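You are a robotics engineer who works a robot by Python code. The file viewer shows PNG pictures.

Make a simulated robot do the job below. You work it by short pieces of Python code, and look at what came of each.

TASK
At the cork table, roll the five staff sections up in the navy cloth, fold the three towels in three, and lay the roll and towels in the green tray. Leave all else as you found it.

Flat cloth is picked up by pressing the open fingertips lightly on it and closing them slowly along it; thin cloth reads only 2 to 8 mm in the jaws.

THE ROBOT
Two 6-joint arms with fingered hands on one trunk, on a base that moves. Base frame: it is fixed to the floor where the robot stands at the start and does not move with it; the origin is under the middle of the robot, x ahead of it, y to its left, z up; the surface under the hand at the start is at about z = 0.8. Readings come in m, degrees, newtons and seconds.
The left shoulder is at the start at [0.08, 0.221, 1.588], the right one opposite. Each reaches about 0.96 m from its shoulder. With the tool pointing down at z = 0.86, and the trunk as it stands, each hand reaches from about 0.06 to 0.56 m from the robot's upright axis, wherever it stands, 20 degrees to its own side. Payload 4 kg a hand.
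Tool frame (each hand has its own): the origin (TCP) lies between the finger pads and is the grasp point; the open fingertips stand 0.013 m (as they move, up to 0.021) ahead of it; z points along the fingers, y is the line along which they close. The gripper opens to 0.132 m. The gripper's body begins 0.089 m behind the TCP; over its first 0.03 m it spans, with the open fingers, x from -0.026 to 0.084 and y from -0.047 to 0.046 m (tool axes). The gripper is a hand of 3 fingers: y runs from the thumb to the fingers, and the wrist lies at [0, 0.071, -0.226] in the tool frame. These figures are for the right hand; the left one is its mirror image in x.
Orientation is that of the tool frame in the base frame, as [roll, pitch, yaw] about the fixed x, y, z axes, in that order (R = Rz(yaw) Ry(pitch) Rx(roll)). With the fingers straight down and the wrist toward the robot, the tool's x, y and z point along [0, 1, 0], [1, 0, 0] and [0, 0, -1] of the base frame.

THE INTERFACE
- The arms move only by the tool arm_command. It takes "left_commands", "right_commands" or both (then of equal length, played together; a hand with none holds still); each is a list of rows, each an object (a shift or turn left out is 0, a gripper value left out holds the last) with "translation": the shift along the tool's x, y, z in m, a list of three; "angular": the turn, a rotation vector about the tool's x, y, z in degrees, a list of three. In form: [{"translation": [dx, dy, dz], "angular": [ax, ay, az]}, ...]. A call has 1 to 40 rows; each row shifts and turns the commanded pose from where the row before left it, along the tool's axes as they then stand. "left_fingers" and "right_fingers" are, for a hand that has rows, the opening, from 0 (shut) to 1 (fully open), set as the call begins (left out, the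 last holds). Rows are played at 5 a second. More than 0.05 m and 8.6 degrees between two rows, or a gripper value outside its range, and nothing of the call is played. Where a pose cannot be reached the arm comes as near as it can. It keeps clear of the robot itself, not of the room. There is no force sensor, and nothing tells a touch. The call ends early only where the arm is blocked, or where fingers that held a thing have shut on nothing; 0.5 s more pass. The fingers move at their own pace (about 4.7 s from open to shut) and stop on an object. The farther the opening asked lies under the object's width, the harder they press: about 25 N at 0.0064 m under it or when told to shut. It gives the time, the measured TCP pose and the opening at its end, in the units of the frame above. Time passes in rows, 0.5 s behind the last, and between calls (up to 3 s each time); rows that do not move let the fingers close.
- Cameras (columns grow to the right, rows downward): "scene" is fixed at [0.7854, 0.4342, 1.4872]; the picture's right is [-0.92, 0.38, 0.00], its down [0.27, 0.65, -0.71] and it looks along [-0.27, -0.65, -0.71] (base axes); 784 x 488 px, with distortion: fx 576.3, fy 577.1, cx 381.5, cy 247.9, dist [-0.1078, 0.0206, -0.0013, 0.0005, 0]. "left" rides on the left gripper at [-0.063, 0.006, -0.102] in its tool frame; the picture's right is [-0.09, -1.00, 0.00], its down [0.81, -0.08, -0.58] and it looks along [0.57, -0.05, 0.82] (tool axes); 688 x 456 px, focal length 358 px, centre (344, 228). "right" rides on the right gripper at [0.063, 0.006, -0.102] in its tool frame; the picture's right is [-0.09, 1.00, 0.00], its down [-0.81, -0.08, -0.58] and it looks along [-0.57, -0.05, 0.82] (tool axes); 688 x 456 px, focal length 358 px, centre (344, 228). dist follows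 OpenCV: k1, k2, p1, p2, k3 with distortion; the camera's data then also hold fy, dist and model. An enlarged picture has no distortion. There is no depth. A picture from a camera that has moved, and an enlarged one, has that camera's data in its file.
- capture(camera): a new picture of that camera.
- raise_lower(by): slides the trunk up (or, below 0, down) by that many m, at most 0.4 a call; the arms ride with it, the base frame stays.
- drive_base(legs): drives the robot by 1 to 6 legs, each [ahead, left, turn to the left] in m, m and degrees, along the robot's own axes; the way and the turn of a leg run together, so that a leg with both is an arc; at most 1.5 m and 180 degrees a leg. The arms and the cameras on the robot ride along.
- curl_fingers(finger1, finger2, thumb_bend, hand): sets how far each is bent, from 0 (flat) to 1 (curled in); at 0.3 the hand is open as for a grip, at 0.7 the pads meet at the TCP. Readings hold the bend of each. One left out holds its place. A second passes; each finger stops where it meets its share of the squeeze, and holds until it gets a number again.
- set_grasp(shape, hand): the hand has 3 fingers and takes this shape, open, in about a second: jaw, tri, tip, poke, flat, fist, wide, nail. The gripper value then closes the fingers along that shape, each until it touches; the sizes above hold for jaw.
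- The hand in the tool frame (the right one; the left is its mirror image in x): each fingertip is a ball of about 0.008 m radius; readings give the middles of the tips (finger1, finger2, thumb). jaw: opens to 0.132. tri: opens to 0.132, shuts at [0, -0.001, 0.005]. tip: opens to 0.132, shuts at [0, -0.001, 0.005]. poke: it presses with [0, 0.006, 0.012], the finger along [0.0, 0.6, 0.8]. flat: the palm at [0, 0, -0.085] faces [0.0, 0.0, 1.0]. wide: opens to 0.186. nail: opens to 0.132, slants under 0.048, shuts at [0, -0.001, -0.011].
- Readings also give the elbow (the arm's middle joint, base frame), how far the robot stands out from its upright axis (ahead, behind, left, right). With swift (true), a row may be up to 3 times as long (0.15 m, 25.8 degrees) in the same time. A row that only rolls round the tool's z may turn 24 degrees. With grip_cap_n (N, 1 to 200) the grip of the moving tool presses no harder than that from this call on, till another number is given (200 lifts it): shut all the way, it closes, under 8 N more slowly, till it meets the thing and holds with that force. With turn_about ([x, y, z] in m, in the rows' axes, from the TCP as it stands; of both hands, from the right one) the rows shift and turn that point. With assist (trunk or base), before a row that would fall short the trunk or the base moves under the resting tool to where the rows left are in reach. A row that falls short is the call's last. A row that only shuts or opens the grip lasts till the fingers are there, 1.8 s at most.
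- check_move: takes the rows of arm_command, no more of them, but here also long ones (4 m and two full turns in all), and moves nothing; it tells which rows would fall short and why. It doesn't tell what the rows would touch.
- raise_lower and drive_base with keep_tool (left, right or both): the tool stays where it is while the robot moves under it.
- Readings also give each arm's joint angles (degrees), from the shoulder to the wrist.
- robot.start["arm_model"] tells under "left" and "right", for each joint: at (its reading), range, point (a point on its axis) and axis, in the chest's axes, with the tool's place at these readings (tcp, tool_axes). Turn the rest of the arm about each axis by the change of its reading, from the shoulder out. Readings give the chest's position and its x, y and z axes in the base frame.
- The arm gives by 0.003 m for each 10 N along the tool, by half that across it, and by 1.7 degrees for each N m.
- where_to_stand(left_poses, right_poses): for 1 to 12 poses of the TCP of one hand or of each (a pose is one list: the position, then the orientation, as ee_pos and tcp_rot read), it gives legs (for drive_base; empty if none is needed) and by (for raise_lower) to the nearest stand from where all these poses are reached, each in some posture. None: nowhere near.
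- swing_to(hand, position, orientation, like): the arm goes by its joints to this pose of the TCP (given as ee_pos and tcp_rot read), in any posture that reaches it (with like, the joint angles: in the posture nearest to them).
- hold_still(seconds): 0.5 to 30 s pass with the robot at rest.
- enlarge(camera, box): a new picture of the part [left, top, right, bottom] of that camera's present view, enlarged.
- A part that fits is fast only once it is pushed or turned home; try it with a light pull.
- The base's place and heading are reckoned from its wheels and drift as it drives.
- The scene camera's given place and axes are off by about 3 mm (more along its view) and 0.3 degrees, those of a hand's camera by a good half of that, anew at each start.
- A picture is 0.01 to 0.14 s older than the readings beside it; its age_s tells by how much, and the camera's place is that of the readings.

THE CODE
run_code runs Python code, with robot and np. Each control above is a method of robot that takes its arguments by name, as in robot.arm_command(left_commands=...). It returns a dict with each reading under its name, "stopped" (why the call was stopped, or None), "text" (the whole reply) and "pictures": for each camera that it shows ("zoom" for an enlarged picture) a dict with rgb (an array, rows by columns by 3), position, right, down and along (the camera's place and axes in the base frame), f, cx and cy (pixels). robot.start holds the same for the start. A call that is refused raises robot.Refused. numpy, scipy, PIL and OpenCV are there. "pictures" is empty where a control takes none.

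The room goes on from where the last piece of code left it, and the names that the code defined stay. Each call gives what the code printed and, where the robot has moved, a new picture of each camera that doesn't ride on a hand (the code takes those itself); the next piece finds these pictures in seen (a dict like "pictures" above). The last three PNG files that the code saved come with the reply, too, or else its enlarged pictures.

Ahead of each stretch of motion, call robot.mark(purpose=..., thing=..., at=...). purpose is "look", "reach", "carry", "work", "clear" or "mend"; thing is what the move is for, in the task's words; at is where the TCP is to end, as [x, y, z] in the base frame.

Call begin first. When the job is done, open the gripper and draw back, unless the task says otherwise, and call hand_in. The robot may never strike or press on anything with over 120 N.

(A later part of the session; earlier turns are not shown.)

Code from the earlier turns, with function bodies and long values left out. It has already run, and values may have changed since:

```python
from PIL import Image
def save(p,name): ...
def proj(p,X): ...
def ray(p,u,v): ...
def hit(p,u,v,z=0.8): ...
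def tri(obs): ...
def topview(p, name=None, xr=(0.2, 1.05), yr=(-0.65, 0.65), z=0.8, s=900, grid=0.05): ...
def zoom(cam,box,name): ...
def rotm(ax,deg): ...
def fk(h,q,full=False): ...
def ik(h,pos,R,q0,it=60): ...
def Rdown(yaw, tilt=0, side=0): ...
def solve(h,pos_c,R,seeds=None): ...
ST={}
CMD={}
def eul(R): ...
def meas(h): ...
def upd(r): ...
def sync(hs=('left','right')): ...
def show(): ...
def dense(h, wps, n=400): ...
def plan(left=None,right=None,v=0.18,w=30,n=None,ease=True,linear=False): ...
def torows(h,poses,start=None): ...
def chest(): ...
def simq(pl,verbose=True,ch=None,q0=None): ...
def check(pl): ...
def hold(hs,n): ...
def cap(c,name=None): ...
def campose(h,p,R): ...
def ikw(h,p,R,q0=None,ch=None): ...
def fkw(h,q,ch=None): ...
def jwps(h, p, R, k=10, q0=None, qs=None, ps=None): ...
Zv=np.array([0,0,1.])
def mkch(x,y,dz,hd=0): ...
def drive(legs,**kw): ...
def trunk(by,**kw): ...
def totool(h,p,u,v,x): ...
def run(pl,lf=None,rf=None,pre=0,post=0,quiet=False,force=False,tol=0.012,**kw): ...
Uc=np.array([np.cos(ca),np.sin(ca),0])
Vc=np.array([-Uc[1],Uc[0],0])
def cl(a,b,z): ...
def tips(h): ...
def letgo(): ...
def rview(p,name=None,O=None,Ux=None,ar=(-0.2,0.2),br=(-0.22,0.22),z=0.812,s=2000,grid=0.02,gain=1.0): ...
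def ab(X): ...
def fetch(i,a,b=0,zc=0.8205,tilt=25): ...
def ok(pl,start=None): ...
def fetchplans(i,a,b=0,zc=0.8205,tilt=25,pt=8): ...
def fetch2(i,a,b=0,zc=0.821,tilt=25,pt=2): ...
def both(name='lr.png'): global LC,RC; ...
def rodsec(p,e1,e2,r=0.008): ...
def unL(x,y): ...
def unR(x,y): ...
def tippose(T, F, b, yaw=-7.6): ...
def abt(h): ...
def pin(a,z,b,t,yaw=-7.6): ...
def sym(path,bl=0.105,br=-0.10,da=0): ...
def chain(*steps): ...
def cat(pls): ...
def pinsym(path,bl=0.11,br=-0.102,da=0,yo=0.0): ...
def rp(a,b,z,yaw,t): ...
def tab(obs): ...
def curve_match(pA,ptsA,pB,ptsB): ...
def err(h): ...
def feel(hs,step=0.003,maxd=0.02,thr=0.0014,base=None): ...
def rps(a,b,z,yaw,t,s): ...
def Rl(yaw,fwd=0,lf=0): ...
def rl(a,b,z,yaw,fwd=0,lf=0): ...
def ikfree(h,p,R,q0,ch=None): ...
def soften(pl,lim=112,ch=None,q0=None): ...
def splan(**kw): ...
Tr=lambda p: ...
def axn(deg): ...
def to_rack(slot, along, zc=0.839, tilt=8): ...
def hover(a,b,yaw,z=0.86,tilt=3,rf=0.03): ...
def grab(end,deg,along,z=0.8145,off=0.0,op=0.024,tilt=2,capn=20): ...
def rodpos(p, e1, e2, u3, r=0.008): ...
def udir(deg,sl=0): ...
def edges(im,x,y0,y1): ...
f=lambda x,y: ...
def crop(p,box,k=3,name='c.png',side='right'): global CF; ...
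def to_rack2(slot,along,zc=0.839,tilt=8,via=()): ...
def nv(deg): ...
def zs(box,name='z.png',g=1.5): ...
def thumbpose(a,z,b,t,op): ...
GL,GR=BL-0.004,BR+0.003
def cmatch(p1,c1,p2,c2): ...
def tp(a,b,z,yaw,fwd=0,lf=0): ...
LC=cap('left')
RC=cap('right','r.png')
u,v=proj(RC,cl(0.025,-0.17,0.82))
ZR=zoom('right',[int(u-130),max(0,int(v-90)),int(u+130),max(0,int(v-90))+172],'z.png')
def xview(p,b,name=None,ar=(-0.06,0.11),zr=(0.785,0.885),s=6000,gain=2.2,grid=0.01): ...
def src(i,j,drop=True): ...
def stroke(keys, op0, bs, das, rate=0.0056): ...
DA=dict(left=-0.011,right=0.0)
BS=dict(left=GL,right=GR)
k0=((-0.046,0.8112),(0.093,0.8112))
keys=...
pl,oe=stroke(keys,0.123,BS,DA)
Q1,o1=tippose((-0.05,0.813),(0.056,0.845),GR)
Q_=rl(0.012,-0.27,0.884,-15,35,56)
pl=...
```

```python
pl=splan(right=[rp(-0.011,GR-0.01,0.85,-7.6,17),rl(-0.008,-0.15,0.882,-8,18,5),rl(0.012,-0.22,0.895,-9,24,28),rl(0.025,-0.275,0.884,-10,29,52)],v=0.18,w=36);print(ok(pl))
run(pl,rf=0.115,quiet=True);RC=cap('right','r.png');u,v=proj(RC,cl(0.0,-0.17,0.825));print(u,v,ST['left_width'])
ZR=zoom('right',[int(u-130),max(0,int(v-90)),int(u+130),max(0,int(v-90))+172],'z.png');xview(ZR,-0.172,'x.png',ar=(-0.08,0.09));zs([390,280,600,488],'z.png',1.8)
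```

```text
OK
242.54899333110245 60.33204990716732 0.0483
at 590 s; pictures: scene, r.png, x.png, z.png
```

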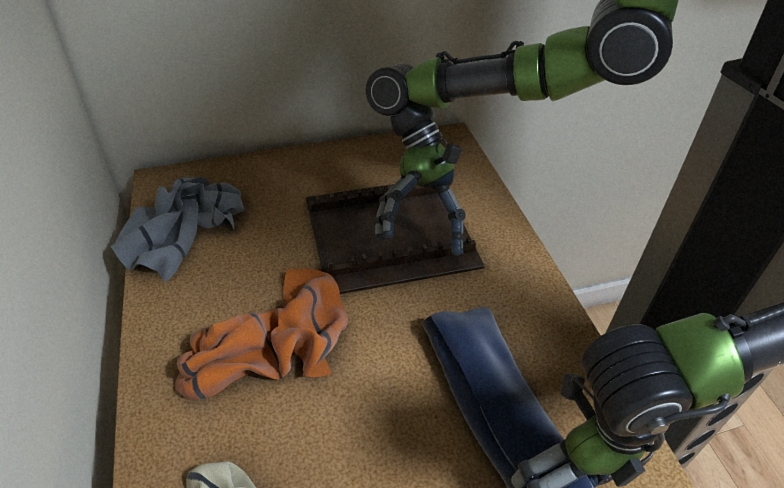

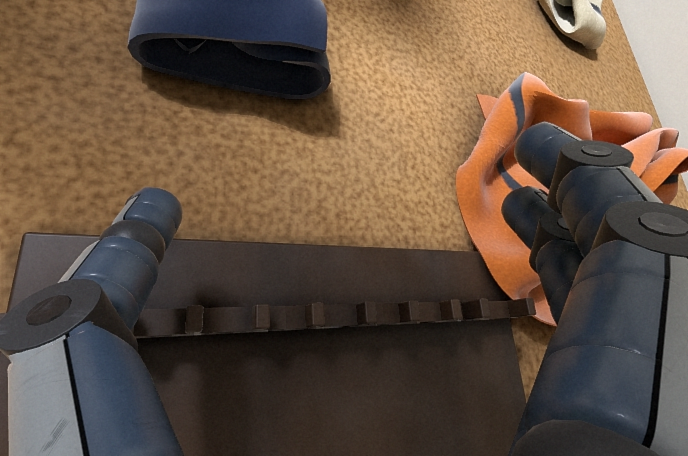

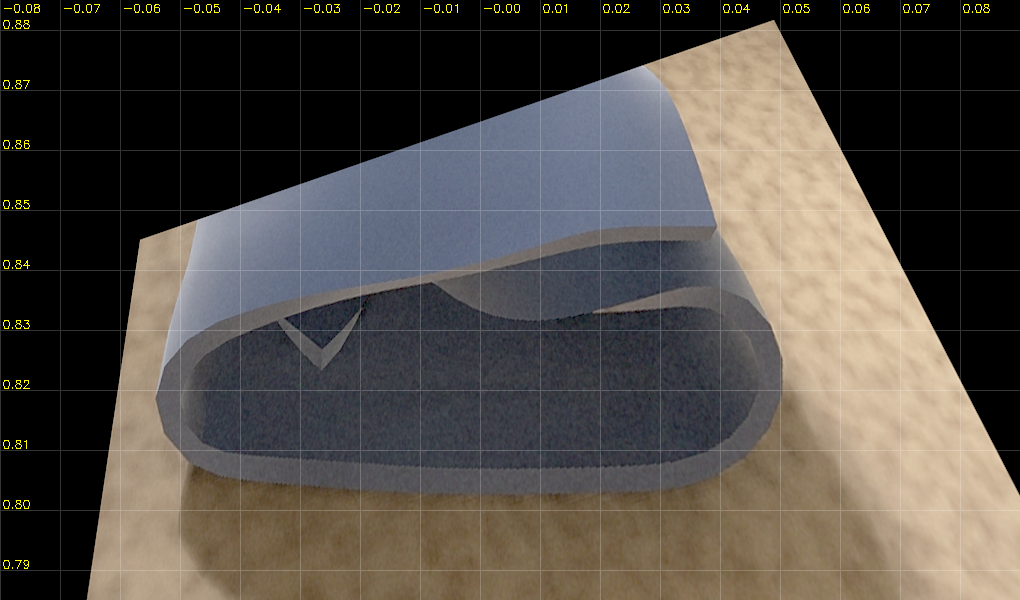

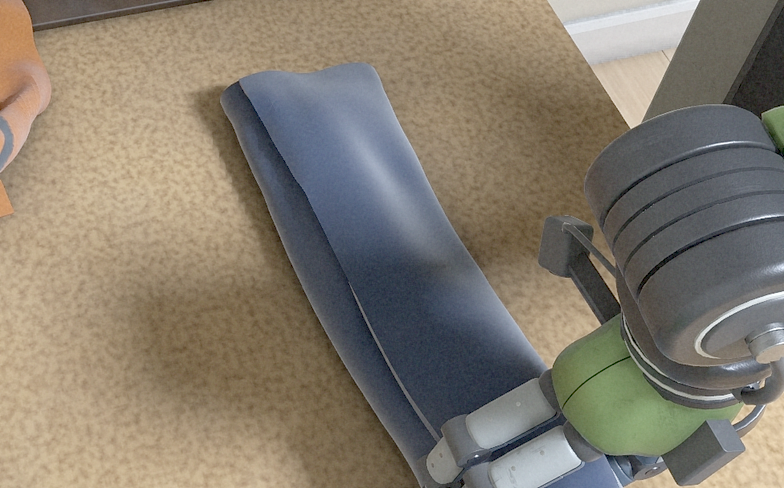

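```python
def fpose(F,op,b,zt=0.8125):
    d=op+0.016;dz=F[1]-zt;return tippose((F[0]-np.sqrt(d*d-dz*dz),zt),F,b)[0]
robot.mark(purpose='reach',thing='roll',at=cl(-0.01,GR,0.83).tolist())
pl=splan(right=[rl(0.012,-0.22,0.895,-9,24,28),rl(-0.002,-0.14,0.888,-8,18,5),rp(-0.002,GR-0.005,0.86,-7.6,12),fpose((0.062,0.829),0.115,GR,0.8135)],v=0.18,w=36);print(ok(pl))
run(pl,quiet=True);print(abt('right'))
o=np.linspace(0.115,0.092,6)[1:];Fs=[(0.058,0.830),(0.053,0.832),(0.048,0.835),(0.043,0.838),(0.038,0.8405)]
run({'right':[fpose(F,x,GR) for F,x in zip(Fs,o)]},rf=0.092,grip_cap_n=12,quiet=True);print(ST['left_width'],ST['right_width'],abt('left'),abt('right'),err('right'));both();zs([390,280,600,488],'z.png',1.8)
```

```text
OK
[[0.0616, -0.0715, 0.8286], [0.0623, -0.096, 0.8291], [-0.0688, -0.084, 0.8134]]
0.0485 0.0692 [[0.0242, 0.1045, 0.8406], [0.024, 0.1285, 0.8408], [-0.036, 0.1159, 0.8144]] [[0.0295, -0.0725, 0.8384], [0.0305, -0.0951, 0.8386], [-0.0545, -0.0838, 0.817]] [0.    0.001 0.001]
at 595 s; pictures: scene, lr.png, z.png
```

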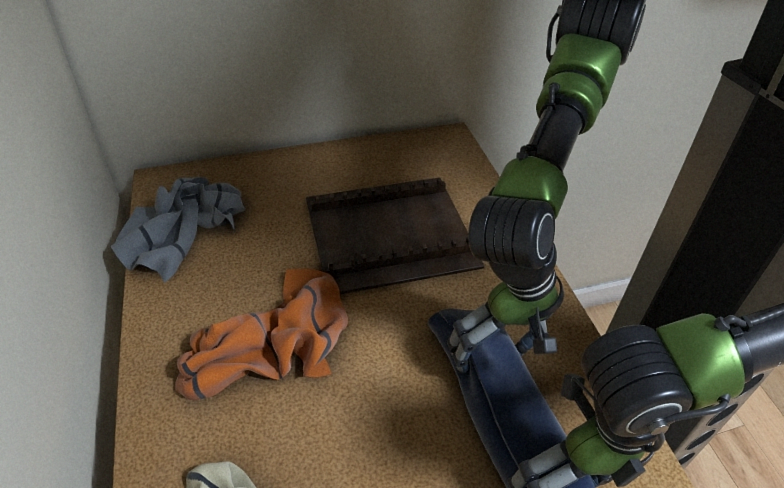

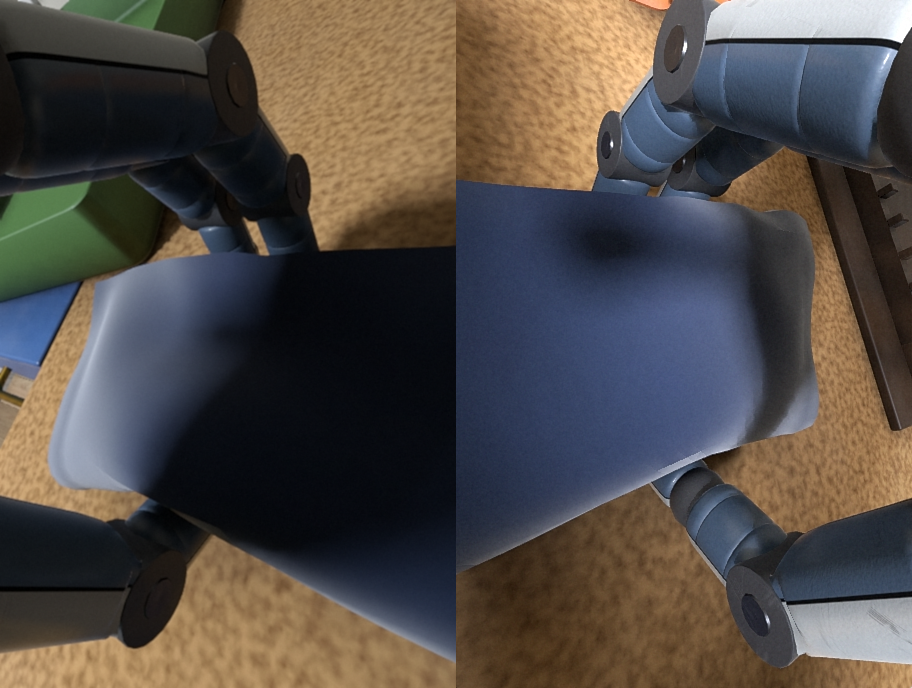

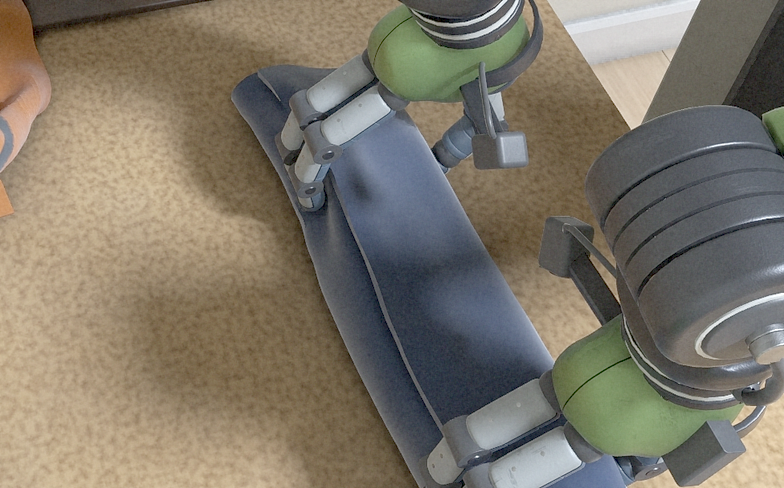

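```python
def rs(path,n):
    K=np.array(path);s=np.r_[0,np.cumsum(np.linalg.norm(np.diff(K,axis=0),axis=1))];t=np.linspace(0,s[-1],n+1)[1:]
    return np.stack([np.interp(t,s,K[:,i]) for i in range(K.shape[1])],1)
FL=rs([(0.024,0.8407),(0.012,0.8440),(-0.008,0.8440),(-0.03,0.8425),(-0.046,0.840)],10)
FR=rs([(0.030,0.8385),(0.019,0.8425),(-0.001,0.8425),(-0.023,0.841),(-0.040,0.839)],10)
oL=np.minimum(0.0485+0.0056*np.arange(1,11),0.074);oR=np.minimum(0.069+0.0056*np.arange(1,11),0.078)
pl=dict(left=[fpose(F,x,GL) for F,x in zip(FL,oL)],right=[fpose(F,x,GR,0.813) for F,x in zip(FR,oR)]);print(ok(pl))
robot.mark(purpose='work',thing='roll',at=pl['left'][-1][0].tolist())
run(pl,lf=0.074,rf=0.078,quiet=True);print(ST['left_width'],ST['right_width'],abt('left'),abt('right'),err('left'),err('right'));both();zs([390,280,640,488],'z.png',1.8)
```

```text
OK
0.0752 0.0781 [[-0.0422, 0.1044, 0.8429], [-0.0426, 0.129, 0.8433], [-0.1313, 0.1165, 0.8144]] [[-0.0387, -0.0725, 0.8392], [-0.0385, -0.0966, 0.8395], [-0.1311, -0.0852, 0.8141]] [ 0.002 -0.001  0.003] [0.    0.001 0.001]
at 598 s; pictures: scene, lr.png, z.png
```

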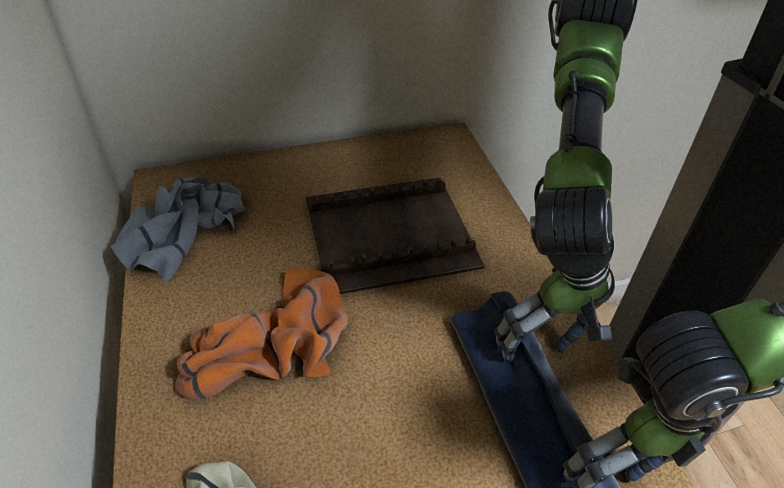

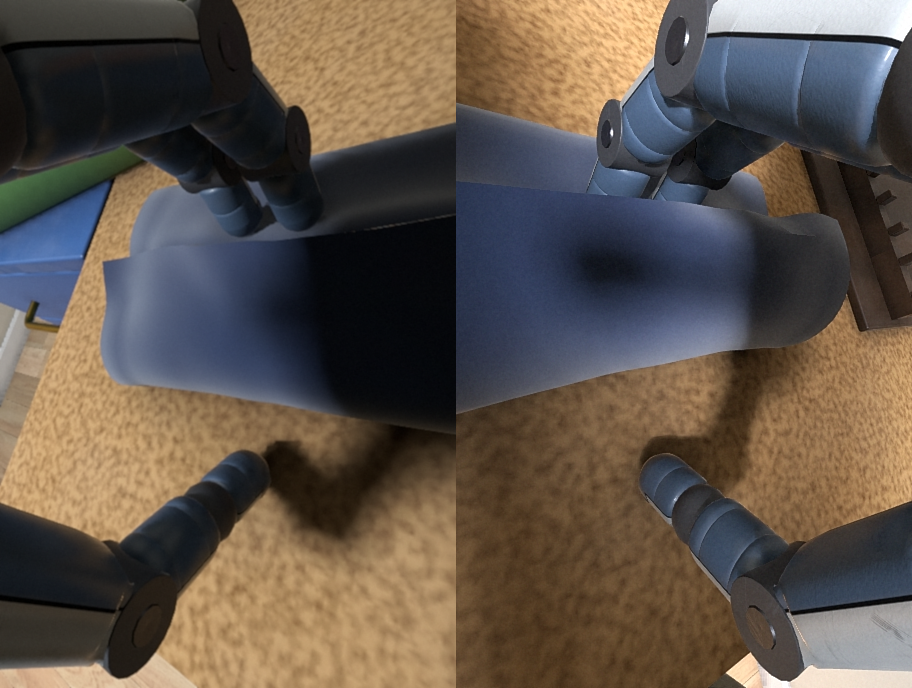

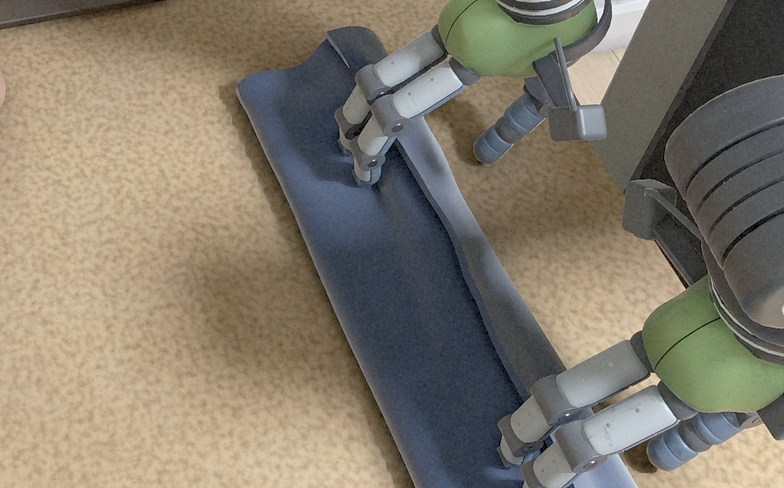

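```python
Z=zoom('scene',[390,280,640,488],'z.png')
for (u,v) in [(236,90),(290,215),(330,305),(410,480)]:
    print('far',[ab(hit(Z,u,v,z)).round(3).tolist() for z in (0.815,0.825)])
for (x,y) in [(460,103),(590,138),(760,190)]:
    print('R far',[ab(hit(RC,*unR(x,y),z)).round(3).tolist() for z in (0.815,0.83)])
for (x,y) in [(450,123),(330,153),(160,187)]:
    print('L far',[ab(hit(LC,*unL(x,y),z)).round(3).tolist() for z in (0.815,0.83)])
for (x,y) in [(460,410),(600,373),(760,348)]:
    print('R near',[ab(hit(RC,*unR(x,y),z)).round(3).tolist() for z in (0.82,0.835)])
for (x,y) in [(120,385),(300,408),(450,432)]:
    print('L near',[ab(hit(LC,*unL(x,y),z)).round(3).tolist() for z in (0.82,0.835)])
```

```text
far [[0.014, -0.168, 0.815], [0.018, -0.161, 0.825]]
far [[0.015, -0.071, 0.815], [0.018, -0.065, 0.825]]
far [[0.015, -0.009, 0.815], [0.018, -0.004, 0.825]]
far [[0.013, 0.094, 0.815], [0.017, 0.097, 0.825]]
R far [[0.008, -0.037, 0.815], [-0.007, -0.035, 0.83]]
R far [[0.007, -0.083, 0.815], [-0.008, -0.075, 0.83]]
R far [[0.001, -0.182, 0.815], [-0.014, -0.161, 0.83]]
L far [[0.005, 0.069, 0.815], [-0.01, 0.067, 0.83]]
L far [[0.003, 0.112, 0.815], [-0.012, 0.104, 0.83]]
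L far [[0.005, 0.214, 0.815], [-0.01, 0.193, 0.83]]
R near [[-0.096, -0.026, 0.82], [-0.097, -0.025, 0.835]]
R near [[-0.091, -0.065, 0.82], [-0.094, -0.059, 0.835]]
R near [[-0.091, -0.141, 0.82], [-0.093, -0.125, 0.835]]
L near [[-0.111, 0.188, 0.82], [-0.112, 0.17, 0.835]]
L near [[-0.105, 0.099, 0.82], [-0.106, 0.093, 0.835]]
L near [[-0.103, 0.058, 0.82], [-0.105, 0.057, 0.835]]
at 598 s; pictures: z.png
```

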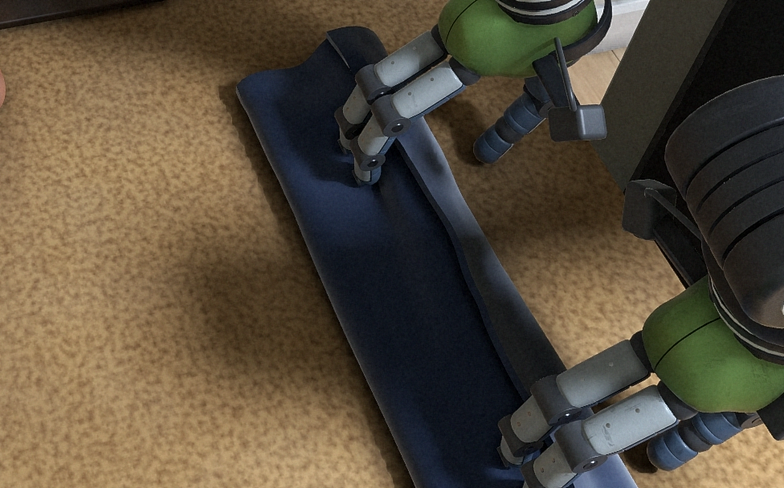

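```python
op=0.034
def tq(aT,zT,t,b): return thumbpose(aT,zT,b,t,op)
robot.mark(purpose='work',thing='roll',at=cl(-0.06,GL,0.845).tolist())
back=[(-0.10,0.862,12),(-0.04,0.872,12),(0.015,0.862,9),(0.026,0.842,5),(0.016,0.8375,4)]
pl=splan(left=[fpose((-0.04,0.858),0.068,GL,0.832)]+[tq(a-0.002,z,t,GL) for a,z,t in back],right=[fpose((-0.037,0.856),0.07,GR,0.83)]+[tq(a,z,t,GR) for a,z,t in back],v=0.13)
print(ok(pl),len(pl['left']))
# thumbs must clear the tail's arch on the way back
for P_,R_ in pl['left']: print((ab(P_+R_@np.array([0,-0.035,0.004]))).round(3)[[0,2]],end=' ')
```

```text
OK 10
[-0.119  0.822] [-0.113  0.839] [-0.111  0.861] [-0.091  0.867] [-0.06  0.87] [-0.033  0.868] [-0.007  0.863] [0.01  0.852] [0.012 0.838] [0.004 0.836]
at 598 s; pictures: scene
```

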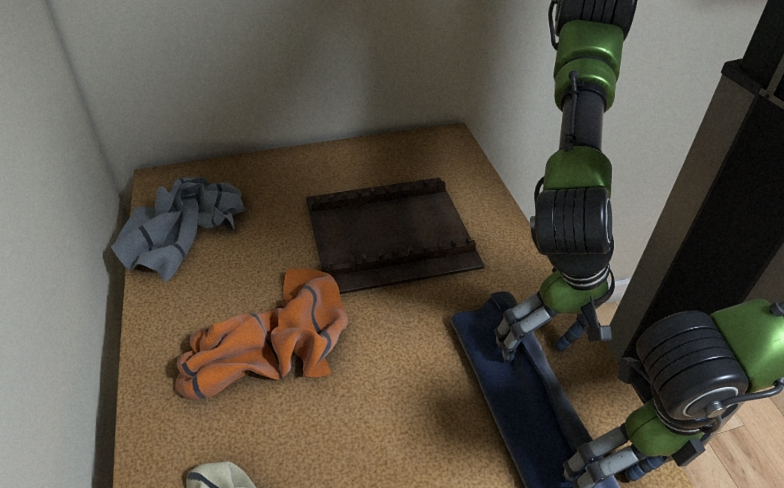

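```python
back=[(-0.11,0.872,14),(-0.045,0.884,15),(0.012,0.868,10),(0.025,0.843,5),(0.016,0.8365,4)]
pl=splan(left=[fpose((-0.04,0.860),0.068,GL,0.834)]+[tq(a-0.002,z,t,GL) for a,z,t in back],right=[fpose((-0.037,0.858),0.07,GR,0.832)]+[tq(a,z,t,GR) for a,z,t in back],v=0.13)
run(pl,lf=op,rf=op,quiet=True);print(ST['left_width'],ST['right_width'],abt('left'),abt('right'),err('left'),err('right'));both('a.png')
fw=[(0.002,0.839,3),(-0.018,0.842,3),(-0.05,0.8415,2),(-0.082,0.841,2)]
pl=splan(left=[tq(a-0.002,z+0.001,t,GL) for a,z,t in fw],right=[tq(a,z-0.001,t,GR) for a,z,t in fw],v=0.055);print(ok(pl))
run(pl,quiet=True);print(ST['left_width'],ST['right_width'],abt('left'),abt('right'),err('left'),err('right'));both();zs([420,270,680,488],'z.png',1.8)
```

```text
0.0338 0.0338 [[0.0643, 0.1055, 0.8399], [0.0644, 0.1293, 0.8405], [0.0122, 0.1168, 0.8365]] [[0.0662, -0.0727, 0.839], [0.0662, -0.097, 0.8394], [0.0146, -0.085, 0.8361]] [-0.  0.  0.] [-0.     0.001 -0.   ]
OK
0.034 0.034 [[-0.0333, 0.1046, 0.8447], [-0.0333, 0.1284, 0.8453], [-0.0859, 0.1163, 0.8409]] [[-0.0316, -0.0727, 0.8416], [-0.0316, -0.097, 0.8418], [-0.0831, -0.0844, 0.8394]] [-0.    -0.001  0.001] [0.    0.001 0.001]
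at 604 s; pictures: scene, a.png, lr.png, z.png
```

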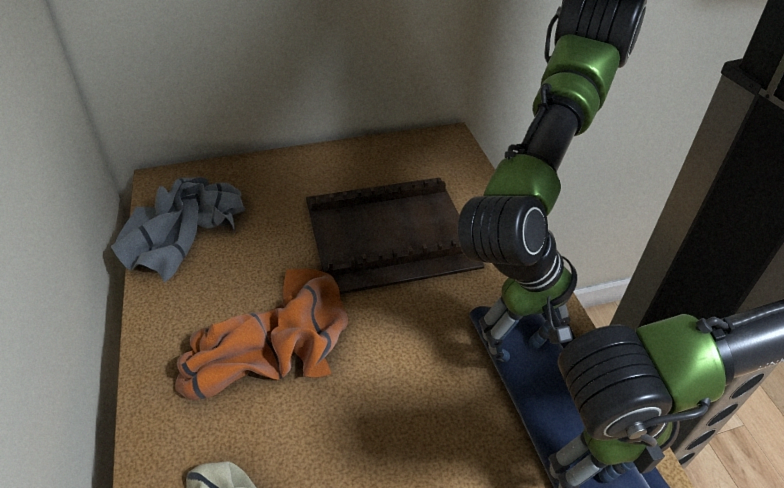

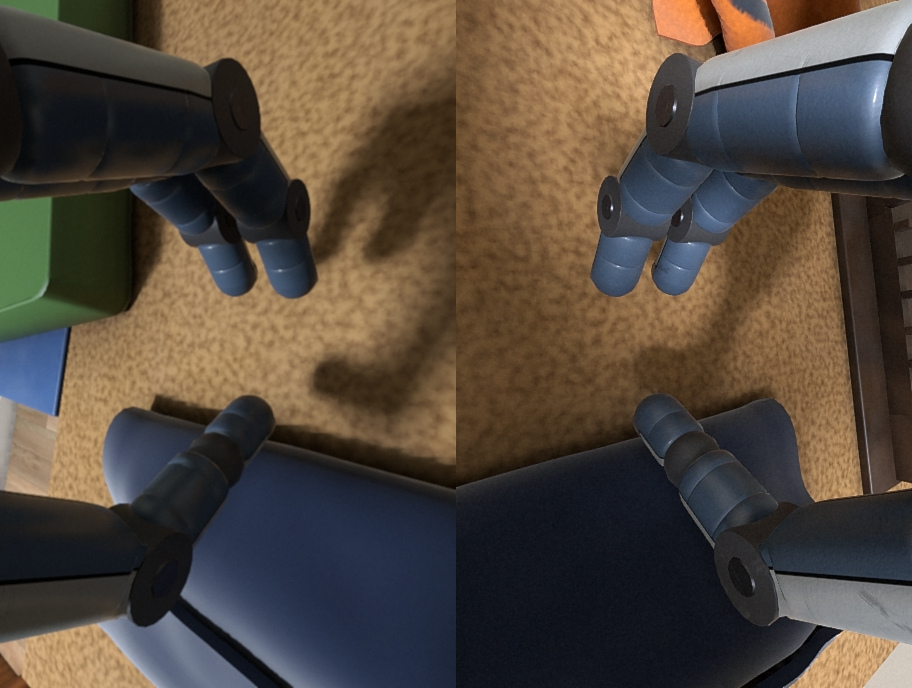

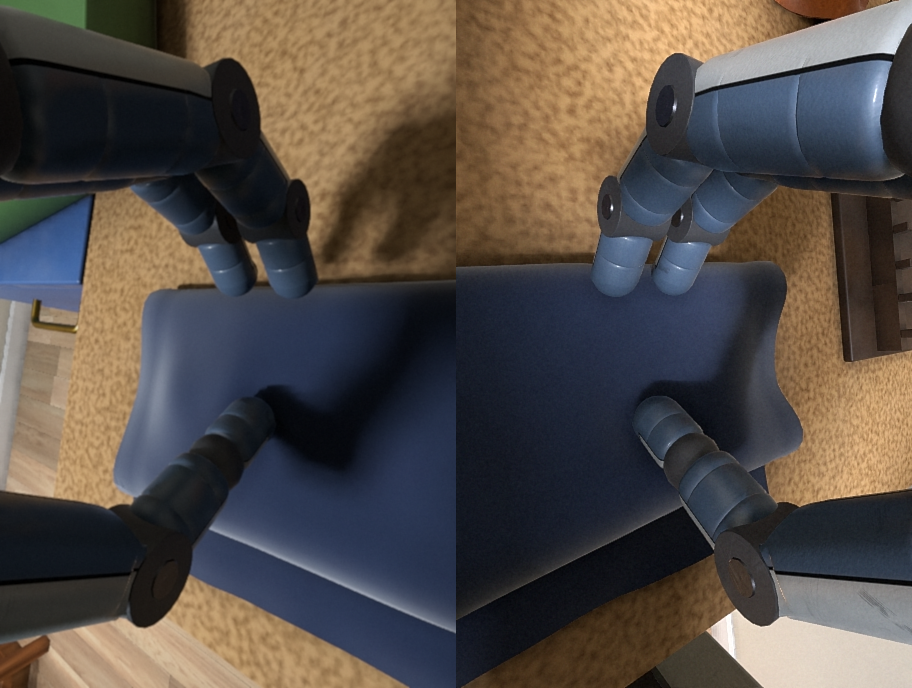

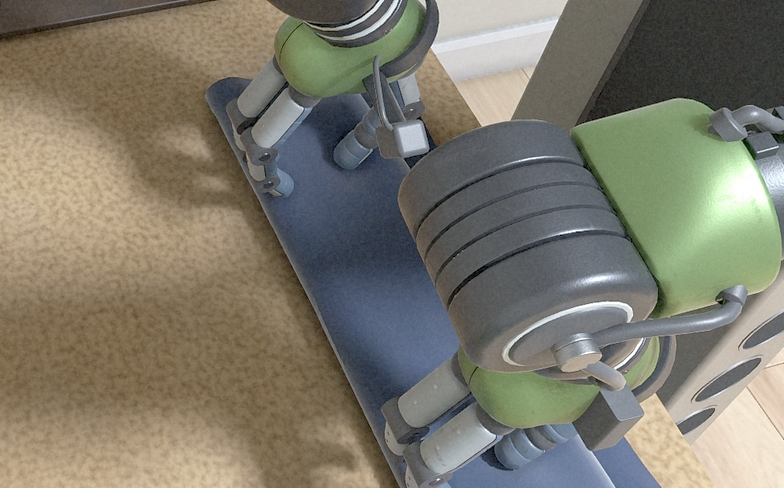

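```python
a=rview(LC,ar=(-0.2,0.01),br=(0.04,0.24),z=0.805,s=2500,gain=1.8,grid=0.01);b=rview(RC,ar=(-0.2,0.01),br=(-0.2,-0.0),z=0.805,s=2500,gain=1.8,grid=0.01)
Image.fromarray(np.hstack([a[:520],b[:520]])).save('tl.png')
for (x,y) in [(460,266),(590,263),(760,262)]:
    print('R far',[ab(hit(RC,*unR(x,y),z)).round(3).tolist() for z in (0.815,0.825)])
for (x,y) in [(450,281),(330,283),(160,290)]:
    print('L far',[ab(hit(LC,*unL(x,y),z)).round(3).tolist() for z in (0.815,0.825)])
for (x,y) in [(460,618),(600,547),(790,455)]:
    print('R near',[ab(hit(RC,*unR(x,y),z)).round(3).tolist() for z in (0.815,0.825)])
for (x,y) in [(120,492),(300,570),(450,630)]:
    print('L near',[ab(hit(LC,*unL(x,y),z)).round(3).tolist() for z in (0.815,0.825)])
```

```text
R far [[-0.026, -0.031, 0.815], [-0.029, -0.03, 0.825]]
R far [[-0.024, -0.074, 0.815], [-0.026, -0.07, 0.825]]
R far [[-0.02, -0.169, 0.815], [-0.023, -0.158, 0.825]]
L far [[-0.03, 0.063, 0.815], [-0.033, 0.062, 0.825]]
L far [[-0.031, 0.103, 0.815], [-0.033, 0.099, 0.825]]
L far [[-0.035, 0.195, 0.815], [-0.037, 0.185, 0.825]]
R near [[-0.135, -0.021, 0.815], [-0.129, -0.021, 0.825]]
R near [[-0.132, -0.066, 0.815], [-0.126, -0.063, 0.825]]
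R near [[-0.128, -0.179, 0.815], [-0.122, -0.167, 0.825]]
L near [[-0.146, 0.205, 0.815], [-0.14, 0.194, 0.825]]
L near [[-0.142, 0.101, 0.815], [-0.136, 0.097, 0.825]]
L near [[-0.138, 0.052, 0.815], [-0.132, 0.052, 0.825]]
at 604 s; pictures: tl.png
```

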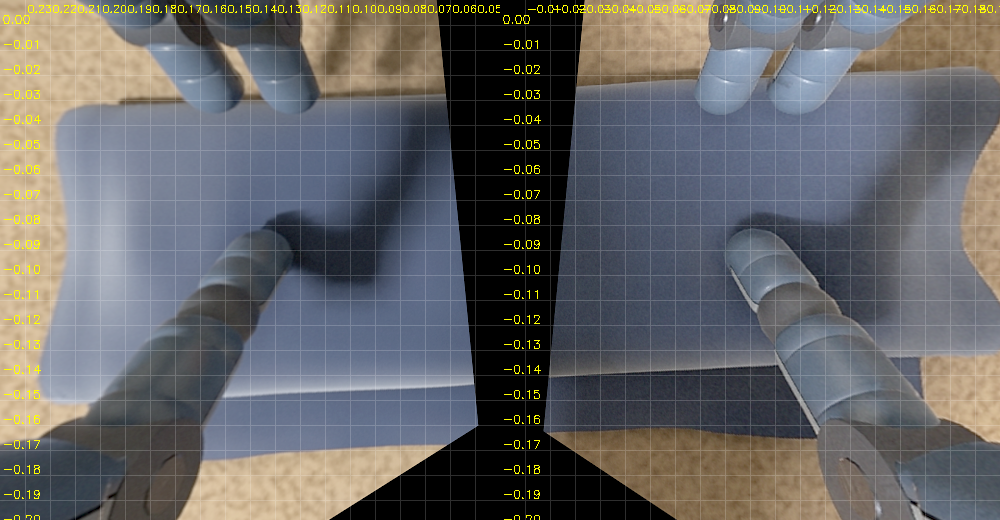

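```python
DA=dict(left=-0.008,right=0.0)
k0=((-0.151,0.8150),(-0.010,0.8105))
robot.mark(purpose='reach',thing='roll',at=cl(-0.088,GL,0.817).tolist())
pl=splan(**{h:[rp(-0.062+DA[h],BS[h],0.862,-7.6,5),rp(-0.078+DA[h],BS[h],0.864,-7.6,5)] for h in BS},n=4)
pl=cat([pl,{h:[pl[h][-1]]*7 for h in BS}]);print(ok(pl))
sv=dict(CMD)
for h in BS:CMD[h]=pl[h][-1]
p2=splan(**{h:[rp(-0.080+DA[h],BS[h],0.84,-7.6,1.5),tippose((k0[0][0]+DA[h],k0[0][1]),(k0[1][0]+DA[h],k0[1][1]),BS[h])[0]] for h in BS},n=6)
CMD.update(sv);pl=cat([pl,p2]);print(ok(pl),len(pl['left']))
run(pl,lf=0.125,rf=0.125,quiet=True);print(ST['left_width'],ST['right_width'],abt('left'),abt('right'),err('left'),err('right'));both()
```

```text
OK
OK 17
0.1245 0.1245 [[-0.0184, 0.1036, 0.8119], [-0.0178, 0.1284, 0.8113], [-0.1599, 0.116, 0.8148]] [[-0.0104, -0.0718, 0.8092], [-0.0099, -0.096, 0.8097], [-0.1524, -0.0844, 0.8156]] [-0.    -0.001  0.   ] [0.    0.001 0.   ]
at 608 s; pictures: scene, lr.png
```

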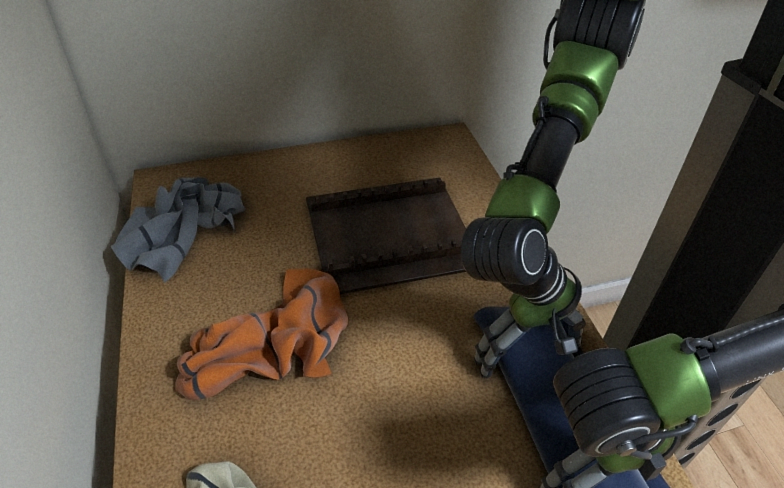

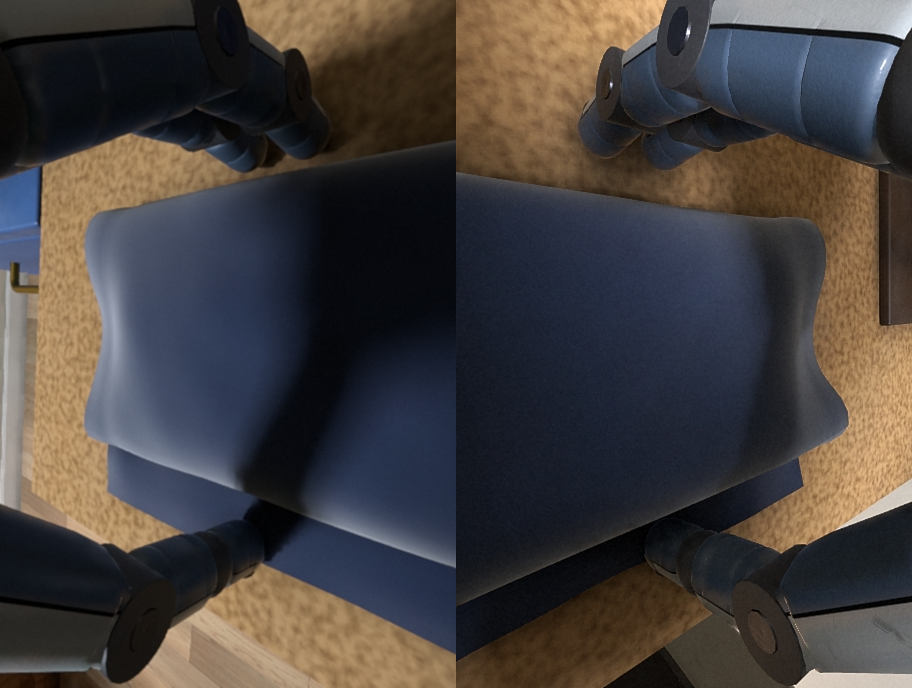

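```python
keys=[k0,((-0.138,0.8165),(-0.017,0.8110)),((-0.115,0.8160),(-0.018,0.8110)),((-0.086,0.8150),(-0.019,0.8110))]
pl,oe=stroke(keys,0.1245,BS,DA);print(len(pl['left']),oe,ok(pl))
robot.mark(purpose='work',thing='roll',at=pl['left'][-1][0].tolist())
run(pl,lf=oe,rf=oe,grip_cap_n=16,quiet=True);print(ST['left_width'],ST['right_width'],abt('left'),abt('right'),err('left'),err('right'));both();zs([420,270,680,488],'z.png',1.8)
a=rview(LC,ar=(-0.2,0.01),br=(0.04,0.24),z=0.805,s=2500,gain=1.8,grid=0.01);b=rview(RC,ar=(-0.2,0.01),br=(-0.2,-0.0),z=0.805,s=2500,gain=1.8,grid=0.01)
Image.fromarray(np.hstack([a[:520],b[:520]])).save('tl.png')
```

```text
14 0.05111929677819933 OK
0.0369 0.0416 [[-0.0344, 0.1043, 0.8105], [-0.0355, 0.128, 0.8104], [-0.0888, 0.1158, 0.8164]] [[-0.0277, -0.0717, 0.8114], [-0.0275, -0.0952, 0.8106], [-0.0867, -0.0837, 0.8153]] [-0.001 -0.001  0.   ] [-0.     0.001  0.   ]
at 614 s; pictures: scene, lr.png, z.png, tl.png
```

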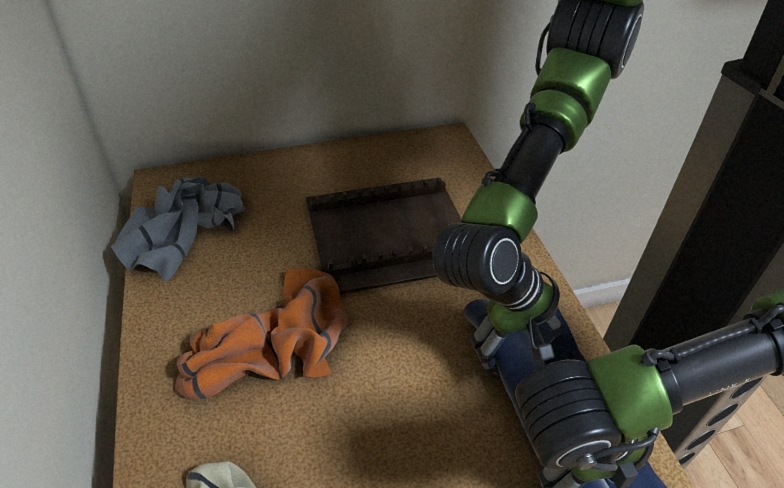

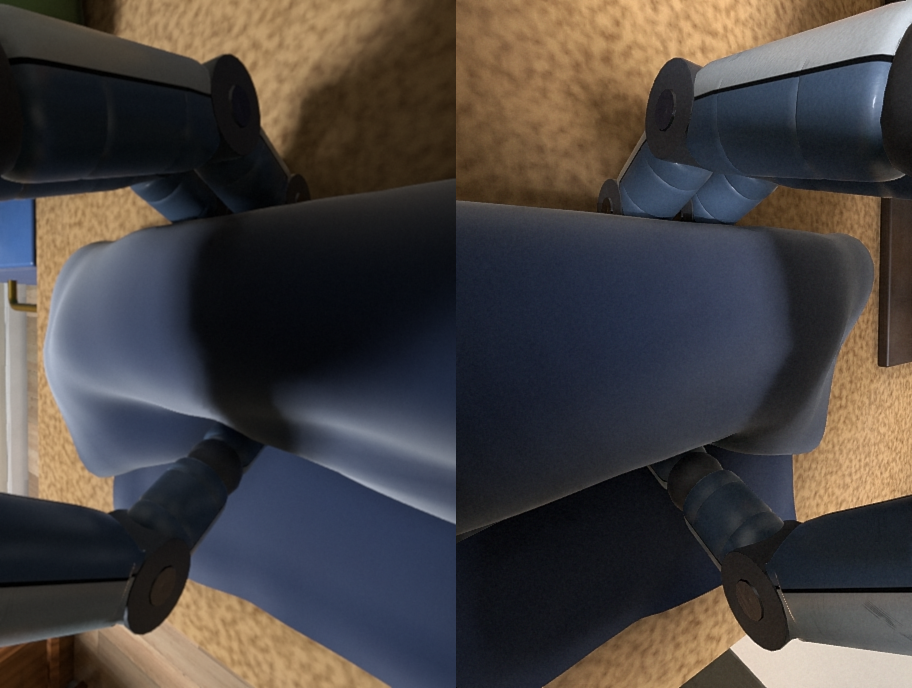

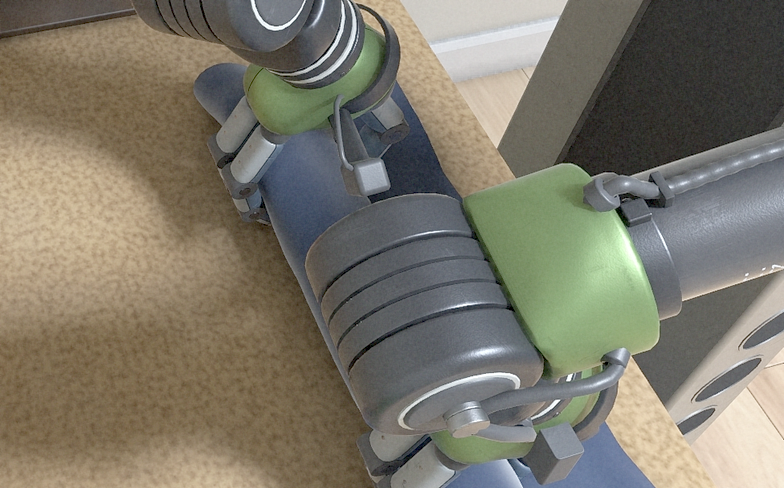

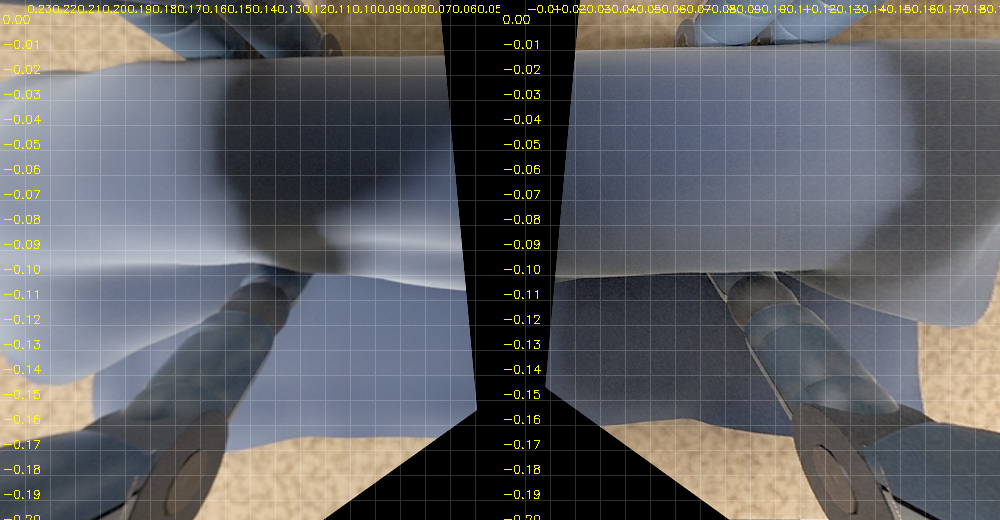

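```python
def hitb(p,u,v,b):
    d=ray(p,u,v);o=ab(p['position']);t=(b-o[1])/(d@Vc);return ab(p['position']+t*d)
print([hitb(LC,*unL(x,y),0.206).round(3)[[0,2]].tolist() for x,y in [(110,241),(85,245),(60,272),(47,330),(46,360),(60,410),(78,455),(98,476)]])
print([hitb(RC,*unR(x,y),-0.172).round(3)[[0,2]].tolist() for x,y in [(850,235),(868,250),(873,285),(855,325),(835,365),(826,410),(820,448)]])
a=xview(LC,0.206,ar=(-0.17,0.0),zr=(0.785,0.885),s=5000);b=xview(RC,-0.172,ar=(-0.17,0.0),zr=(0.785,0.885),s=5000)
Image.fromarray(np.vstack([a,b])).save('x.png')
```

```text
[[-0.019, 0.806], [-0.023, 0.82], [-0.037, 0.832], [-0.062, 0.838], [-0.075, 0.839], [-0.099, 0.832], [-0.123, 0.823], [-0.138, 0.812]]
[[-0.013, 0.833], [-0.021, 0.841], [-0.035, 0.843], [-0.052, 0.835], [-0.07, 0.826], [-0.093, 0.821], [-0.113, 0.818]]
at 614 s; pictures: x.png
```

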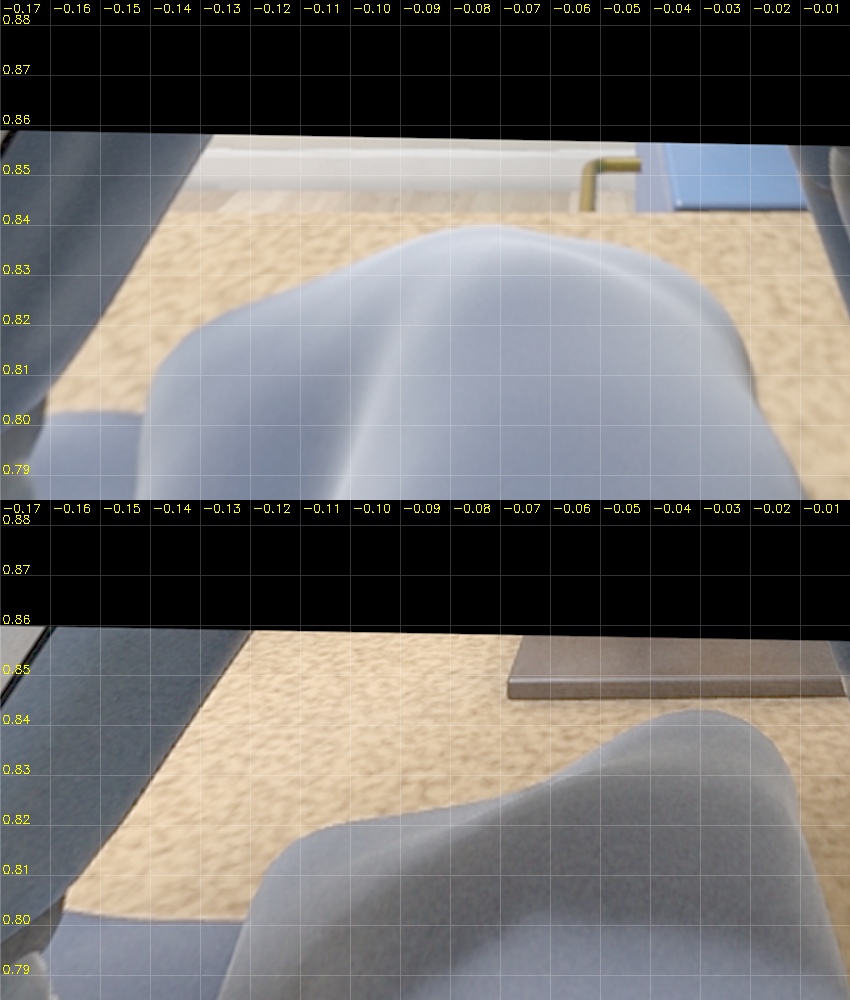

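```python
T0=dict(left=-0.0888,right=-0.0867);w0=dict(left=0.0369,right=0.0416);oe=0.058
def cg(h,aT,w,zT=0.8152,zF=0.8112): return tippose((aT,zT),(aT+w+0.016,zF),BS[h])[0]
pl={h:[cg(h,T0[h],min(oe,w0[h]+0.0056*k)) for k in(1,2,3,4)]+[cg(h,T0[h]+0.007*k,oe) for k in range(1,6)] for h in BS};print(ok(pl))
robot.mark(purpose='work',thing='roll',at=pl['left'][-1][0].tolist())
run(pl,lf=oe,rf=oe,quiet=True);print(ST['left_width'],ST['right_width'],abt('left'),abt('right'),err('left'),err('right'));both();zs([400,270,660,488],'z.png',1.8)
def tl(ar=(-0.2,0.01),z=0.805,name='tl.png'):
    a=rview(LC,ar=ar,br=(0.04,0.24),z=z,s=2500,gain=1.8,grid=0.01);b=rview(RC,ar=ar,br=(-0.2,-0.0),z=z,s=2500,gain=1.8,grid=0.01);n=min(len(a),len(b))
    Image.fromarray(np.hstack([a[:n],b[:n]])).save(name)
tl((-0.19,0.05))
```

```text
OK
0.0471 0.05 [[0.0135, 0.1043, 0.8099], [0.0139, 0.1278, 0.8111], [-0.0506, 0.1166, 0.8161]] [[0.0175, -0.0728, 0.8119], [0.0174, -0.0965, 0.811], [-0.0492, -0.0843, 0.816]] [ 0.    -0.001  0.   ] [0.    0.001 0.   ]
at 617 s; pictures: scene, lr.png, z.png, tl.png
```

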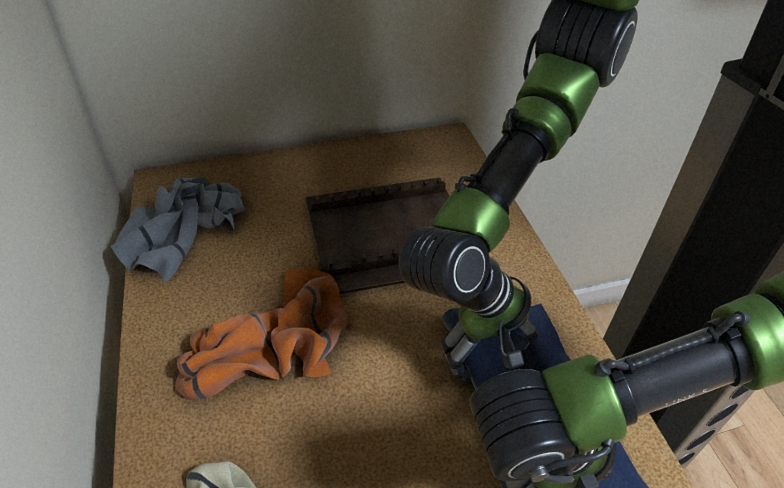

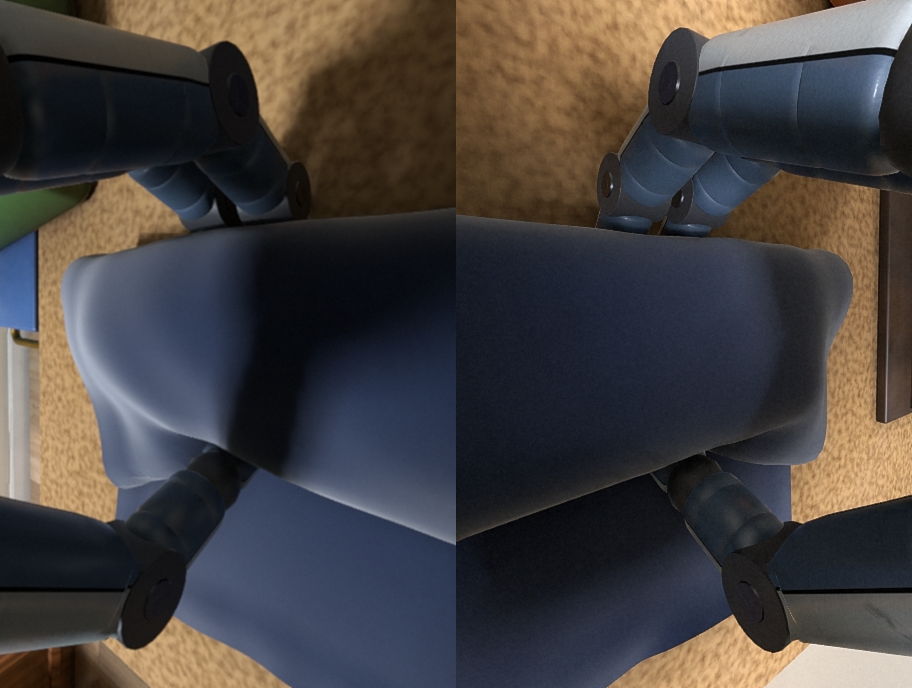

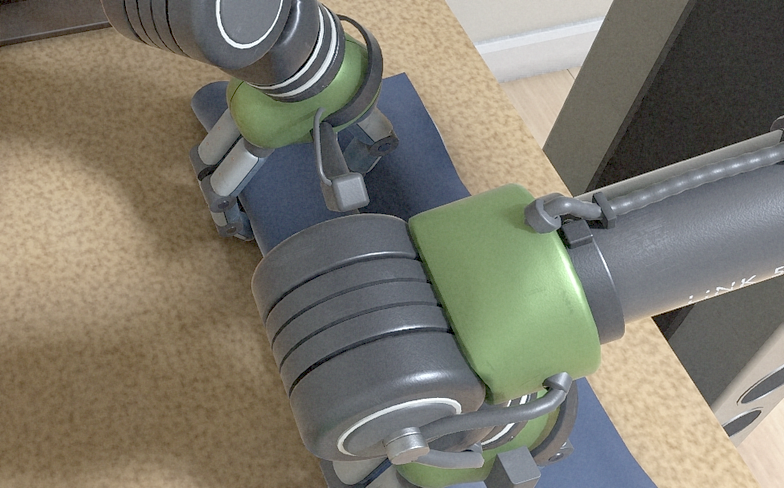

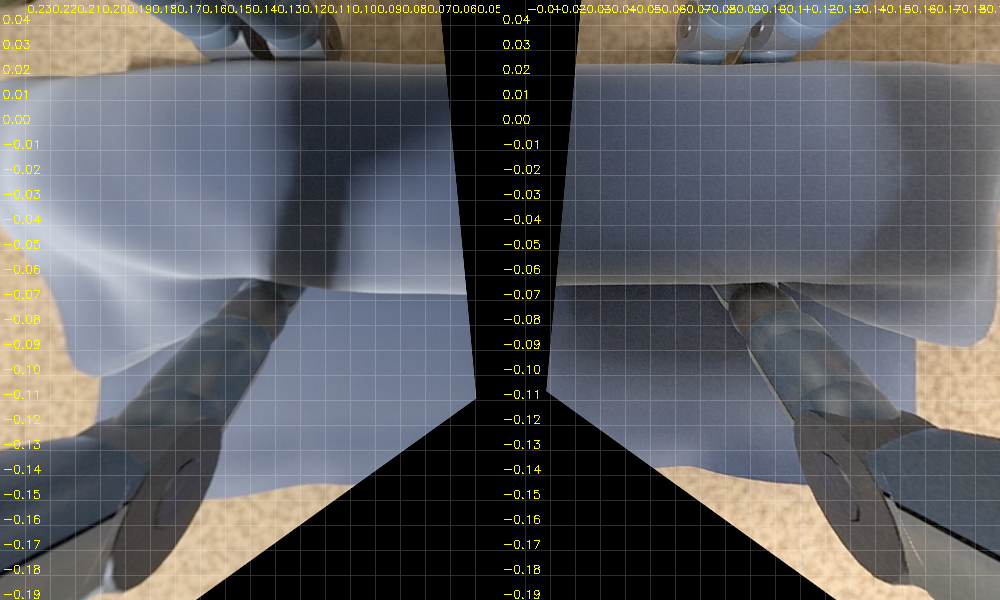

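```python
pl={h:[CMD[h]]+[(CMD[h][0]+Uc*0.006*k+Zv*0.0002*k,CMD[h][1]) for k in range(1,7)] for h in BS};print(ok(pl))
run(pl,lf=0.062,rf=0.062,grip_cap_n=1,quiet=True);print(ST['left_width'],ST['right_width'],abt('left'),abt('right'),err('left'),err('right'));both();zs([380,270,640,488],'z.png',1.8)
tl((-0.17,0.08))
```

```text
OK
0.0623 0.0612 [[0.0592, 0.1042, 0.8118], [0.0581, 0.1291, 0.811], [-0.0191, 0.116, 0.8179]] [[0.0606, -0.0718, 0.8113], [0.0595, -0.0958, 0.8118], [-0.0185, -0.0837, 0.8171]] [ 0.001 -0.001  0.   ] [0.    0.001 0.   ]
at 623 s; pictures: scene, lr.png, z.png, tl.png
```

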